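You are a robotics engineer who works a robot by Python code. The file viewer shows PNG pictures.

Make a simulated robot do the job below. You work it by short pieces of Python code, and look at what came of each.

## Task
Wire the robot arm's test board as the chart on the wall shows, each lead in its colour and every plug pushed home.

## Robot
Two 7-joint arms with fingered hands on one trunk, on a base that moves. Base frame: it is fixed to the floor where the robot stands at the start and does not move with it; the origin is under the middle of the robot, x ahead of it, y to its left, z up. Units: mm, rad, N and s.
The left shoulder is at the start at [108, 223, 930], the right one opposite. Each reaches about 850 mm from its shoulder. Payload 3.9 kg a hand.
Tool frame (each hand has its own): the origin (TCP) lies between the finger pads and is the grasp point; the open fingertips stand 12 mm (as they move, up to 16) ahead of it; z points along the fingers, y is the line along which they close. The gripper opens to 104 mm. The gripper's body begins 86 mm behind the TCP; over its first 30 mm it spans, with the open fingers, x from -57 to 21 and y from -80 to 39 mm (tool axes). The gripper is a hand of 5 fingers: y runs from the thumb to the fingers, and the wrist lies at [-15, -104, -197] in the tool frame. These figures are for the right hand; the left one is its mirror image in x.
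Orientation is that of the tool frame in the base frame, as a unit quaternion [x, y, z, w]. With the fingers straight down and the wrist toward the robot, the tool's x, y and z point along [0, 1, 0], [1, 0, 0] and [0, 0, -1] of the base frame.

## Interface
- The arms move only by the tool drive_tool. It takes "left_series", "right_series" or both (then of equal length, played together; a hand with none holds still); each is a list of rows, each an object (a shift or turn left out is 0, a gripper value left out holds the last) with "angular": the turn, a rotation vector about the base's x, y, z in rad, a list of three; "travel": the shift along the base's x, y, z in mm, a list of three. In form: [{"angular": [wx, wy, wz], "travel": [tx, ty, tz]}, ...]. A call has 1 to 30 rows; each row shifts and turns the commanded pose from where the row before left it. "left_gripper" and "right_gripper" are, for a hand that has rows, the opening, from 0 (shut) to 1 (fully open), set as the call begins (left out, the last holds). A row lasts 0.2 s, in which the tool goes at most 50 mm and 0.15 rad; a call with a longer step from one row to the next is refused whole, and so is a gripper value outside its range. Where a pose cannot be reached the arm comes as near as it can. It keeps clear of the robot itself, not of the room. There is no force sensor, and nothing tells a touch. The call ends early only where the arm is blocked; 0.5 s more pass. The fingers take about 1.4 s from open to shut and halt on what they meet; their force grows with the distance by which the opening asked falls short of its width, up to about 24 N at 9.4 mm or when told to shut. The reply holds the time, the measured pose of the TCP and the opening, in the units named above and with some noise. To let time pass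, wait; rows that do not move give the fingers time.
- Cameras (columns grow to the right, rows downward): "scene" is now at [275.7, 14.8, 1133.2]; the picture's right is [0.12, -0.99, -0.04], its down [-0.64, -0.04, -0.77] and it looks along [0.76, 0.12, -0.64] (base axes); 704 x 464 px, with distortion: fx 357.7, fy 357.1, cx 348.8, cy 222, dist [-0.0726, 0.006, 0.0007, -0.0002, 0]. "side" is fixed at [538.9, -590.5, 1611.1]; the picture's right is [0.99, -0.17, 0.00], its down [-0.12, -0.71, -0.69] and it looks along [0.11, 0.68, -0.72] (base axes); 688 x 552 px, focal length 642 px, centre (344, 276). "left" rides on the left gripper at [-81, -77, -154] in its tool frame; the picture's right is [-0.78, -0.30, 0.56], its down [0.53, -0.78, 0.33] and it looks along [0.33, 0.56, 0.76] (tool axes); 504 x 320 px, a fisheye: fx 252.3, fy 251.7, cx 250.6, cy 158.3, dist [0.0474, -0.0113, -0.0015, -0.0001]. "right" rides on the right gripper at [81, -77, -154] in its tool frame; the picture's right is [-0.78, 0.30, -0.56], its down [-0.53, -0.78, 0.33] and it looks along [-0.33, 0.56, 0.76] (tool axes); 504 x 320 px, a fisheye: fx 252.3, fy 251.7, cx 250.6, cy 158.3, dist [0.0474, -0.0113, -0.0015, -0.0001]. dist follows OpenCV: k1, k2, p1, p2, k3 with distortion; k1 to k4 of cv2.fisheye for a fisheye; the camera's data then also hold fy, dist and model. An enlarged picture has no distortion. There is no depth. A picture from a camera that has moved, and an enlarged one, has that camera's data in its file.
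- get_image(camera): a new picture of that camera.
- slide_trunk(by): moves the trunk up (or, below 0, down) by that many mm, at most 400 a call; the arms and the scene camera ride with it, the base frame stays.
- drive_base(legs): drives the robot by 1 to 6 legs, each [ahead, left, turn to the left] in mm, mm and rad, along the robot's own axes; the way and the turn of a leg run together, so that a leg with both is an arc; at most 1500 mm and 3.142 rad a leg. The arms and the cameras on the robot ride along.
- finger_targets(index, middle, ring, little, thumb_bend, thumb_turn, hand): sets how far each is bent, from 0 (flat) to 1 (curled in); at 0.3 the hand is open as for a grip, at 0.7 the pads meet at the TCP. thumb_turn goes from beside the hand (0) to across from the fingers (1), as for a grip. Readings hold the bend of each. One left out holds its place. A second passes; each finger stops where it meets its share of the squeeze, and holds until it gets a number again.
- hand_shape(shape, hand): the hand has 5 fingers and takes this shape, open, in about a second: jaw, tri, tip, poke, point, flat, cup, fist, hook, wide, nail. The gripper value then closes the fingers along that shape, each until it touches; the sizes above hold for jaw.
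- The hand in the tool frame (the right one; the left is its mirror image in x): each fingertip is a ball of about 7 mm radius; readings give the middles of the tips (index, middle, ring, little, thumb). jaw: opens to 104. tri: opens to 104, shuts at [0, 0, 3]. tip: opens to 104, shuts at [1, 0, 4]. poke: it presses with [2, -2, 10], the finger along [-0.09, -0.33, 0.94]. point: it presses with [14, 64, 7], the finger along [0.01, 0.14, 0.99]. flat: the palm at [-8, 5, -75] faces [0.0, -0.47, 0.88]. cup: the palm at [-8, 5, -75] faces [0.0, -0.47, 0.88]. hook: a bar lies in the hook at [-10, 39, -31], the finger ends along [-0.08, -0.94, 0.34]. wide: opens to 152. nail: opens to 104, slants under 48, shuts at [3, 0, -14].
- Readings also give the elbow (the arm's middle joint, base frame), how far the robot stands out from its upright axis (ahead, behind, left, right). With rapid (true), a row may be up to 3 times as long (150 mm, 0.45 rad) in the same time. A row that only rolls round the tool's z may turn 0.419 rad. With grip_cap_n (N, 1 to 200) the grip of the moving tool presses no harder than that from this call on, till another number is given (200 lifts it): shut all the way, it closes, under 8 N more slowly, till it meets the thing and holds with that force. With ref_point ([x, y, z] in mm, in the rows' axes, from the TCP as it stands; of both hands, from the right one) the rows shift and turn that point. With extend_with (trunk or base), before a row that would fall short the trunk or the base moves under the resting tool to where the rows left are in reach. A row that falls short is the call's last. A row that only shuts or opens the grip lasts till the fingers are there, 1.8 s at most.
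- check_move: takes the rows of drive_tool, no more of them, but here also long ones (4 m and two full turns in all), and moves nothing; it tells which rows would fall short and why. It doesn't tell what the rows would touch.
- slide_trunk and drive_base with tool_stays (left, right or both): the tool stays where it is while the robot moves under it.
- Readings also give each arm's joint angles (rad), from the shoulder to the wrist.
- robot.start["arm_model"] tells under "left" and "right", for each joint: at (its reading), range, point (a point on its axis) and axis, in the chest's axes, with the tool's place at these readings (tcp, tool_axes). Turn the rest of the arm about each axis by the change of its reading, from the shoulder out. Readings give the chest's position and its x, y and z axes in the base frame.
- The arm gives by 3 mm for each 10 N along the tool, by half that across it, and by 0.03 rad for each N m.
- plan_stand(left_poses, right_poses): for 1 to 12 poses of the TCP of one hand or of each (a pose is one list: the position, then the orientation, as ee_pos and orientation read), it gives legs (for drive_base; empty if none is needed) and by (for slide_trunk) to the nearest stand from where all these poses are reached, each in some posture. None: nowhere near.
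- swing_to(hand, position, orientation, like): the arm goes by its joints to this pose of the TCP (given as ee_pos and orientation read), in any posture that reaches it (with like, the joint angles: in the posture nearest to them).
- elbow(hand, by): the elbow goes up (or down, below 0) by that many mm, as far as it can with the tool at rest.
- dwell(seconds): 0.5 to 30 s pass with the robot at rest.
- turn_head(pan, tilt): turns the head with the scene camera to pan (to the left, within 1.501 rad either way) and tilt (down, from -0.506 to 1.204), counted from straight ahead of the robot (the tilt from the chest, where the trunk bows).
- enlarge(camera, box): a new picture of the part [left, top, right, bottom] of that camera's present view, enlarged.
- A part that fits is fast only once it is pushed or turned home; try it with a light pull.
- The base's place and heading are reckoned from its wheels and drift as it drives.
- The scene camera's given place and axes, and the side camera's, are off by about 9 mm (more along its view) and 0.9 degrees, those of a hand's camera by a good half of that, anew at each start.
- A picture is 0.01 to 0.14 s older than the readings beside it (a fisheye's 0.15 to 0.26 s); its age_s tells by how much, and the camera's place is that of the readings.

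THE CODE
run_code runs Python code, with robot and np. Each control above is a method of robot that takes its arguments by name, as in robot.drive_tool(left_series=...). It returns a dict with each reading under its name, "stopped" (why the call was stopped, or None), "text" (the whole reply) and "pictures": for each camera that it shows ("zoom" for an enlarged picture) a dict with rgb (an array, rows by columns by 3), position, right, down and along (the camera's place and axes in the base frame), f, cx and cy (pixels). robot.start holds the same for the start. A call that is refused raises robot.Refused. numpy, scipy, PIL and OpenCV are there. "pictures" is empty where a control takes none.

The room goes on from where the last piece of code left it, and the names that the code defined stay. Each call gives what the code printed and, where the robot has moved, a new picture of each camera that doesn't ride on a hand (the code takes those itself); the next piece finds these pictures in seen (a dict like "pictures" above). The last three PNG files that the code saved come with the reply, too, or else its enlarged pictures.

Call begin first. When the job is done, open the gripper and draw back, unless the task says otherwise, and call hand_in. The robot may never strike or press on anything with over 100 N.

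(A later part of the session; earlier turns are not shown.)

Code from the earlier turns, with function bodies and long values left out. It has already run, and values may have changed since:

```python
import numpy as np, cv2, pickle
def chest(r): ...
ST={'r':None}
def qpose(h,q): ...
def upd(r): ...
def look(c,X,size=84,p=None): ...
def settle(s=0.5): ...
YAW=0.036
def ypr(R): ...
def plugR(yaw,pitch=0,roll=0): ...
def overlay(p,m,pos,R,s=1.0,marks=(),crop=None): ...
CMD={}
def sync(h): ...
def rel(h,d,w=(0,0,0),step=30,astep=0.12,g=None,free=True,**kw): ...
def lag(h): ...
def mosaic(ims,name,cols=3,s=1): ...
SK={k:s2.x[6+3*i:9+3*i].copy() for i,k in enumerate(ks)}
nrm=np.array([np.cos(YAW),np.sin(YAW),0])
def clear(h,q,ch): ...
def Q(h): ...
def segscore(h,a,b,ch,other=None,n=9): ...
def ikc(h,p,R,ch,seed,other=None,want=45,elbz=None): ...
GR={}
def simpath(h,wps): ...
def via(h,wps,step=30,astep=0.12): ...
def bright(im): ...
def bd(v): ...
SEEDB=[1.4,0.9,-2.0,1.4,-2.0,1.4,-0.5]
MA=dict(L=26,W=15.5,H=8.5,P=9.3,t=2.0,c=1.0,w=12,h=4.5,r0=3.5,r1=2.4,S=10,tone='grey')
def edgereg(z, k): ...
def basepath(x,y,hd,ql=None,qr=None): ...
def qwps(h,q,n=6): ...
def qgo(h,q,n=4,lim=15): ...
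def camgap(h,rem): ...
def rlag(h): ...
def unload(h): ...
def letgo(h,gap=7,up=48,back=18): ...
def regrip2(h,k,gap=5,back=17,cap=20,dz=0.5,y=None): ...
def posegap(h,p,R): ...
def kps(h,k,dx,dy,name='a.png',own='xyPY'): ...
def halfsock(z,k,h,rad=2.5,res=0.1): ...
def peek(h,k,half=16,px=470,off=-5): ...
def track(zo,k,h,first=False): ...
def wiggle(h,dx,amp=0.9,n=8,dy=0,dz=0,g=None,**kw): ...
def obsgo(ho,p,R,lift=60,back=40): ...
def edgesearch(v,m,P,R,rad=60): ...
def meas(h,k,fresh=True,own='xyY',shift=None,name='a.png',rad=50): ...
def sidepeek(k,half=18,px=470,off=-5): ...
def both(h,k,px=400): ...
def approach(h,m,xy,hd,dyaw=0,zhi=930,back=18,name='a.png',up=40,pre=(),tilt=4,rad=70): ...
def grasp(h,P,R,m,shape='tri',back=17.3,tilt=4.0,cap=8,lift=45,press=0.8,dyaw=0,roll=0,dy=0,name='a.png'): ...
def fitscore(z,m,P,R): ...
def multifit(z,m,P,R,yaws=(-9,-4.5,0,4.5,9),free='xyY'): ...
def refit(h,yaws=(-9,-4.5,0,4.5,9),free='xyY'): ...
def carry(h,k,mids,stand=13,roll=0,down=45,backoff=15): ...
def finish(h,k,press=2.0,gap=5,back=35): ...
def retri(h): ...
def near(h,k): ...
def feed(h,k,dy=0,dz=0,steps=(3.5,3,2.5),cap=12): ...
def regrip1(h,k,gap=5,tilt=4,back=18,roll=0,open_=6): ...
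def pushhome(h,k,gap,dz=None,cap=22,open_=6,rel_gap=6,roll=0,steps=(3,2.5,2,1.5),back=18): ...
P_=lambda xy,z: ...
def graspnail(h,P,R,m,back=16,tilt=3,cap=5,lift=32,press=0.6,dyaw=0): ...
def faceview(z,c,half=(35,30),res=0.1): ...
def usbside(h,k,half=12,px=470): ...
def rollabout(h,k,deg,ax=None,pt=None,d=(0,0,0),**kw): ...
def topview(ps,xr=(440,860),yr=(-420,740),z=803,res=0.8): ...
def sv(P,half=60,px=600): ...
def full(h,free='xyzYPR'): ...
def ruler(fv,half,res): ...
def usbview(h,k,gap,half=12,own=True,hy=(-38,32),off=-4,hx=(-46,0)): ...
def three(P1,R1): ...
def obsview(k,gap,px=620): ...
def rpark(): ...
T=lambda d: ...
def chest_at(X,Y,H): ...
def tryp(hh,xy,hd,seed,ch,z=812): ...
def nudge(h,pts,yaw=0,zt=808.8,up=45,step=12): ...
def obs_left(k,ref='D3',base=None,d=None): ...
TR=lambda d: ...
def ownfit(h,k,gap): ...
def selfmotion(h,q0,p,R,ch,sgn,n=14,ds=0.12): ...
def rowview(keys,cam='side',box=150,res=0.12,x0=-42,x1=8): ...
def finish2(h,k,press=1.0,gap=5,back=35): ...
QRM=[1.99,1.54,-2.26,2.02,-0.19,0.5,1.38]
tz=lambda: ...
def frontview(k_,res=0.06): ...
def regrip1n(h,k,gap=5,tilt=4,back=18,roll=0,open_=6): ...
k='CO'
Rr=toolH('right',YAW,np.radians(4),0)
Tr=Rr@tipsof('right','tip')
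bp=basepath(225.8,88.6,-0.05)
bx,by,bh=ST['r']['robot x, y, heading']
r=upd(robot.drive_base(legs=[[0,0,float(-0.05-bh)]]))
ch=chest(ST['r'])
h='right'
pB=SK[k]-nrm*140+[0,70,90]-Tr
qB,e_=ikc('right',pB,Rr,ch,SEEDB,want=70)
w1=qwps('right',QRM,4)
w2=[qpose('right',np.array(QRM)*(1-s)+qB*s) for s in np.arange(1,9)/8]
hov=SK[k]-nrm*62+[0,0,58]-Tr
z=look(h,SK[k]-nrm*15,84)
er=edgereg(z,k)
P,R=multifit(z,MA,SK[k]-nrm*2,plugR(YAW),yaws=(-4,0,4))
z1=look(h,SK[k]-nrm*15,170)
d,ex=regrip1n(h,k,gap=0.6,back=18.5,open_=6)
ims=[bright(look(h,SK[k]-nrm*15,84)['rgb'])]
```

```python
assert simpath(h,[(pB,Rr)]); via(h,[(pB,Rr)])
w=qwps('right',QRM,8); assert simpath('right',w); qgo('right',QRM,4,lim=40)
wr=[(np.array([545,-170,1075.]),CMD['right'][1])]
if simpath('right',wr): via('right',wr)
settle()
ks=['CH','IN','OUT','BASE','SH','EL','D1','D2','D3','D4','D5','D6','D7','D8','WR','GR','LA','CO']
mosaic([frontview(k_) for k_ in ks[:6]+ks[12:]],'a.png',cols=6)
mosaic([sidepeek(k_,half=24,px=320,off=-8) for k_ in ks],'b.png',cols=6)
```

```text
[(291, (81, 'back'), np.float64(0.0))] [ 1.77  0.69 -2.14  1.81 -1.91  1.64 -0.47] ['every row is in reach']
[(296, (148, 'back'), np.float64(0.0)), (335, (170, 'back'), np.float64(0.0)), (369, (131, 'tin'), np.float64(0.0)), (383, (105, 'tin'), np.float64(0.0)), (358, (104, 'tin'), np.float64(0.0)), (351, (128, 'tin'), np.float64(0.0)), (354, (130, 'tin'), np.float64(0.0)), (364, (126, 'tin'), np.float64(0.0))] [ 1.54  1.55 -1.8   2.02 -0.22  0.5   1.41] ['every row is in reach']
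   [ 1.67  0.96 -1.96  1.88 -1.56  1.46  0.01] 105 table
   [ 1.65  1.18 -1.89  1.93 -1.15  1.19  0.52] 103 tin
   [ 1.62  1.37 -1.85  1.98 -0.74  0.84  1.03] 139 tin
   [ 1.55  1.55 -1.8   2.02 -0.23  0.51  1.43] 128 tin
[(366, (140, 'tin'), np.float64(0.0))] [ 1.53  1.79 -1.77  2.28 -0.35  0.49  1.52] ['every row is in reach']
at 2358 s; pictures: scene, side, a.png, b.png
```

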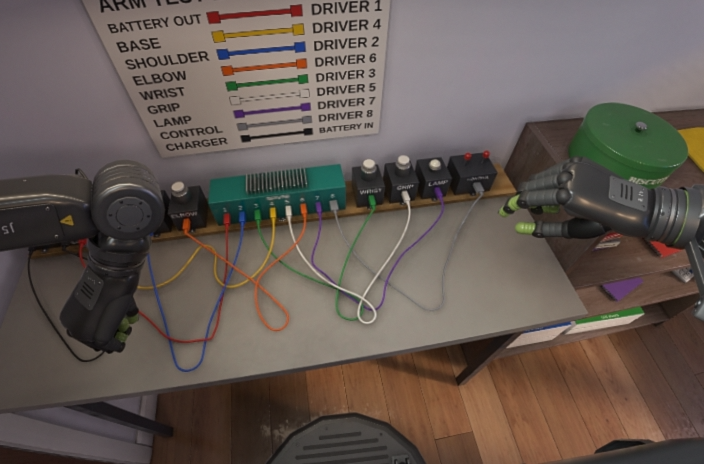

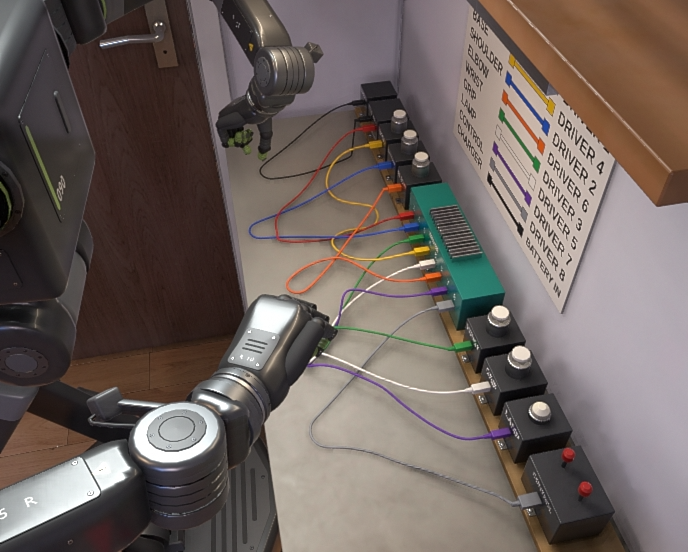

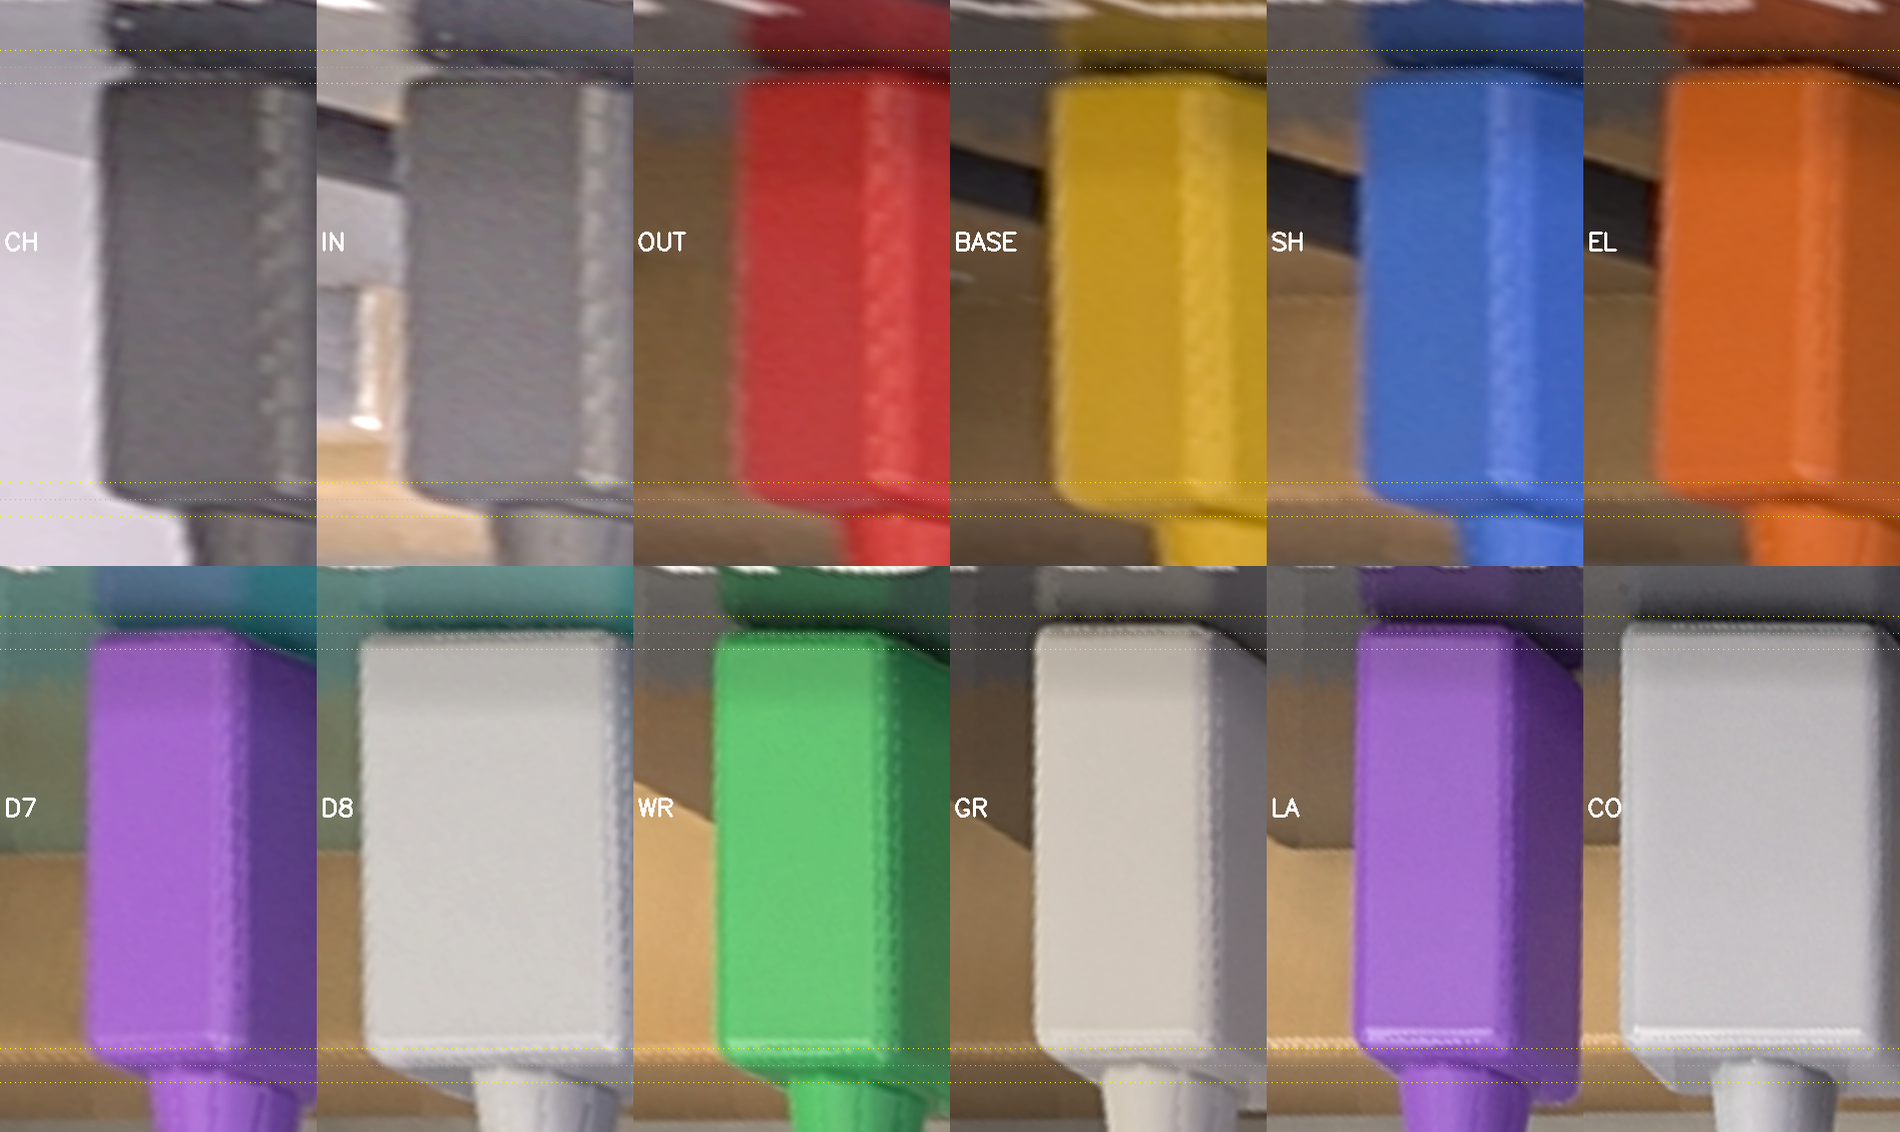

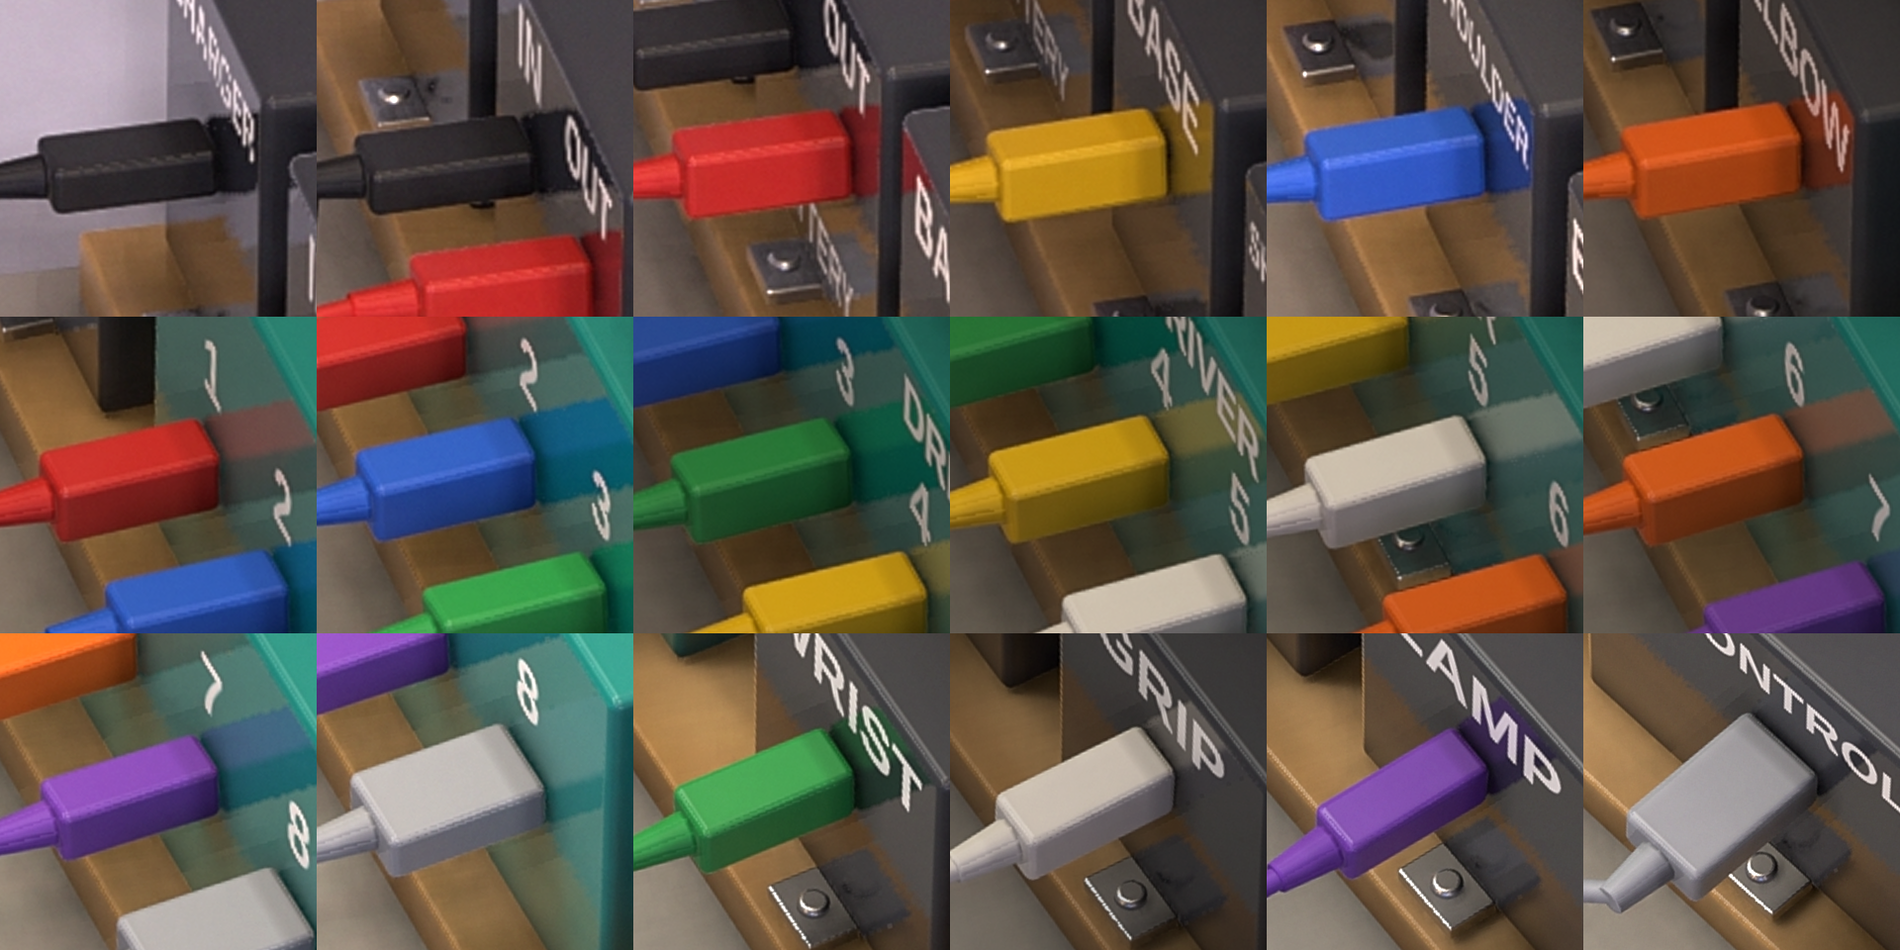

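```python
p0,R0=CMD['left']; wl=[(p0+[-25,-30,55],R0)]
if simpath('left',wl): via('left',wl)
for h_ in ('left','right'):
    upd(robot.hand_shape(shape='jaw',hand=h_)); rel(h_,[0,0,0],g=1.0)
upd(robot.dwell(seconds=5))
print(CMD['left'][0],CMD['right'][0],clear('left',Q('left'),chest(ST['r'])),clear('right',Q('right'),chest(ST['r'])),ST['r']['left_width'],ST['r']['right_width'])
mosaic([sidepeek(k_,half=24,px=300,off=-8) for k_ in ks],'b.png',cols=6)
```

```text
[(345, (121, 'left'), np.float64(0.0))] [ 1.72  0.87 -1.86  2.2  -1.26  1.93  0.68] ['every row is in reach']
[504.22 344.75 999.65] [ 545.1  -169.88 1075.12] (np.float64(137.03330903867936), 'left') (np.float64(194.67633384191032), 'tin') 96.7 100.8
at 2369 s; pictures: scene, side, b.png
```

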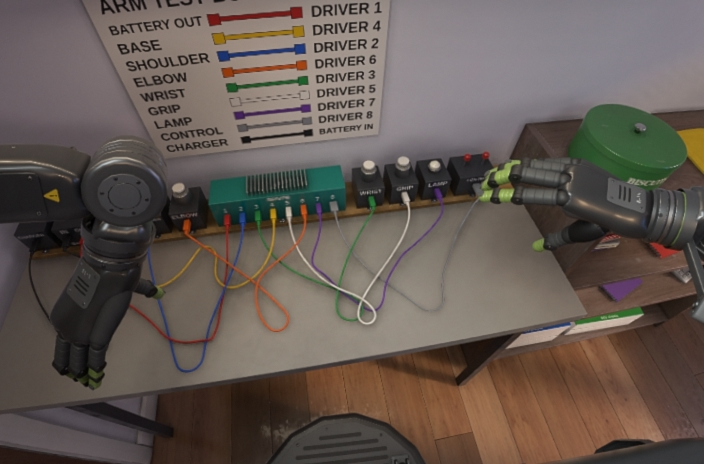

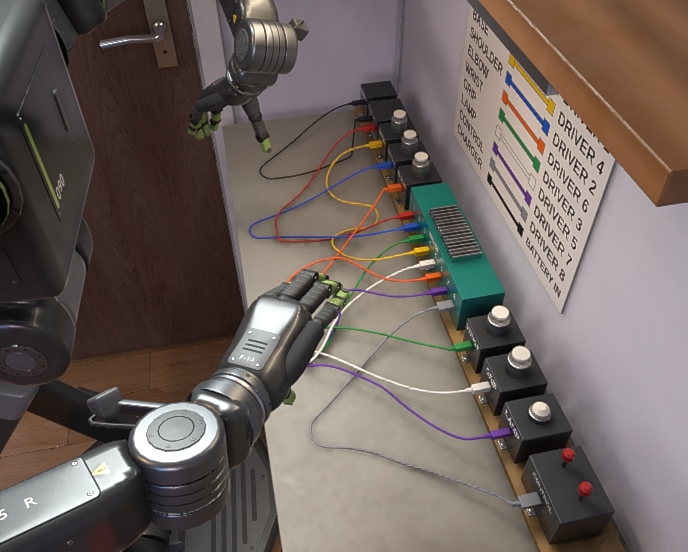

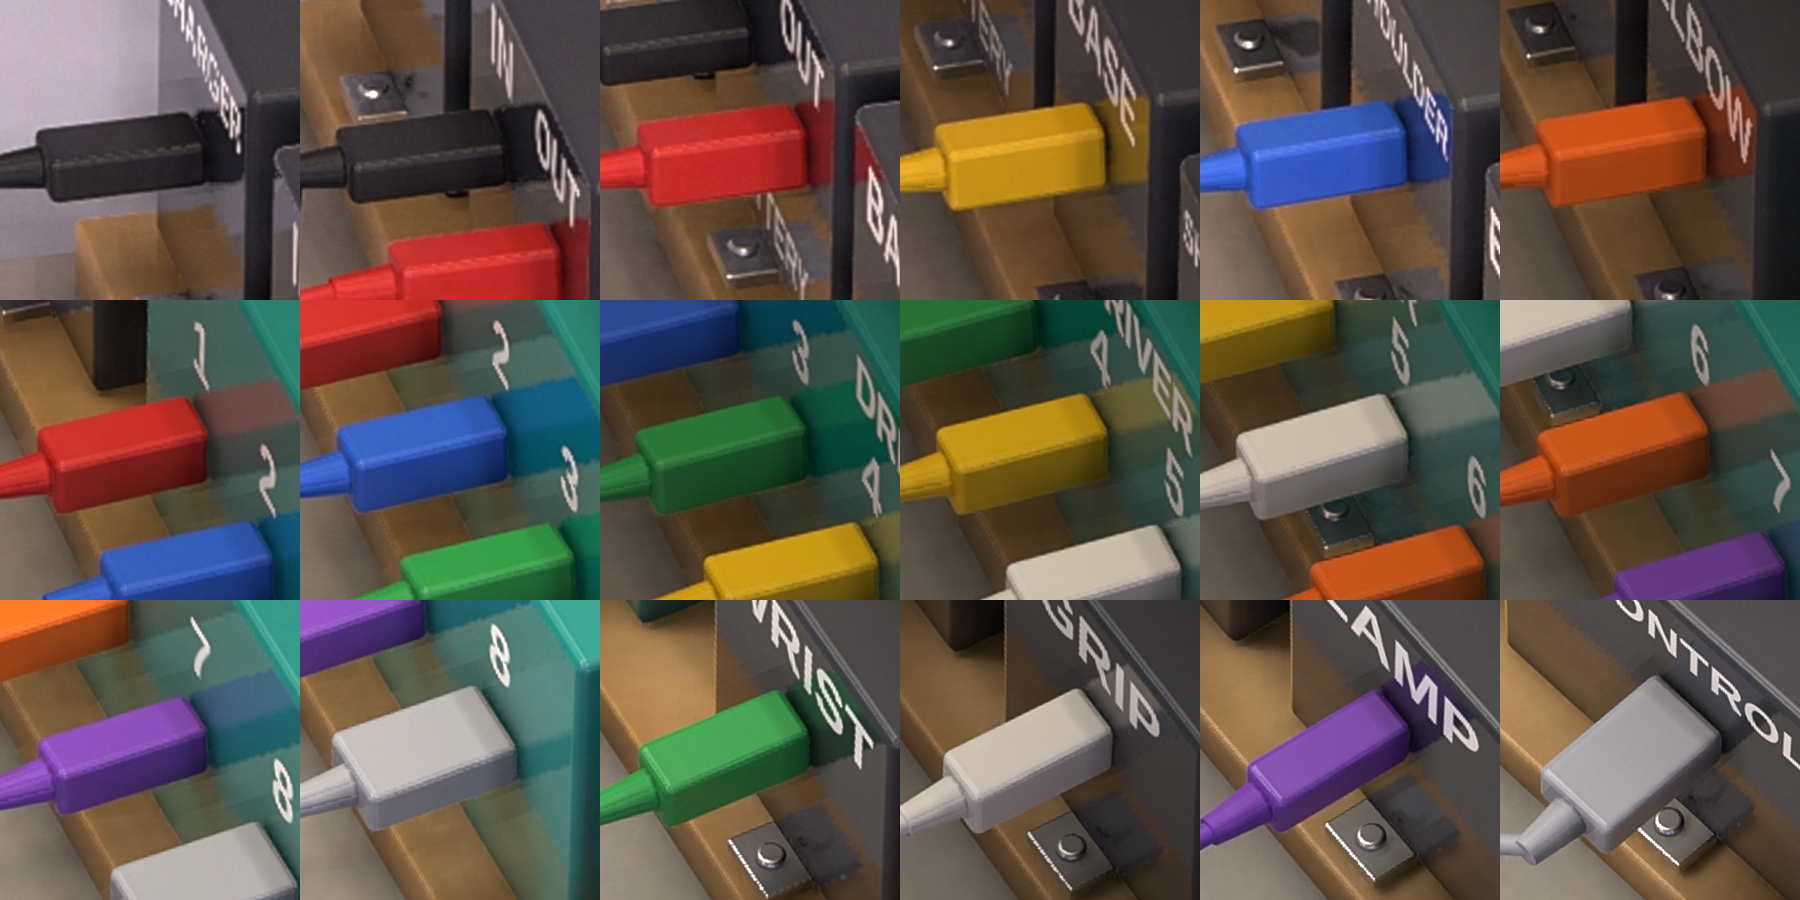

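Request:
hand_in()

```text
Handed in.
```

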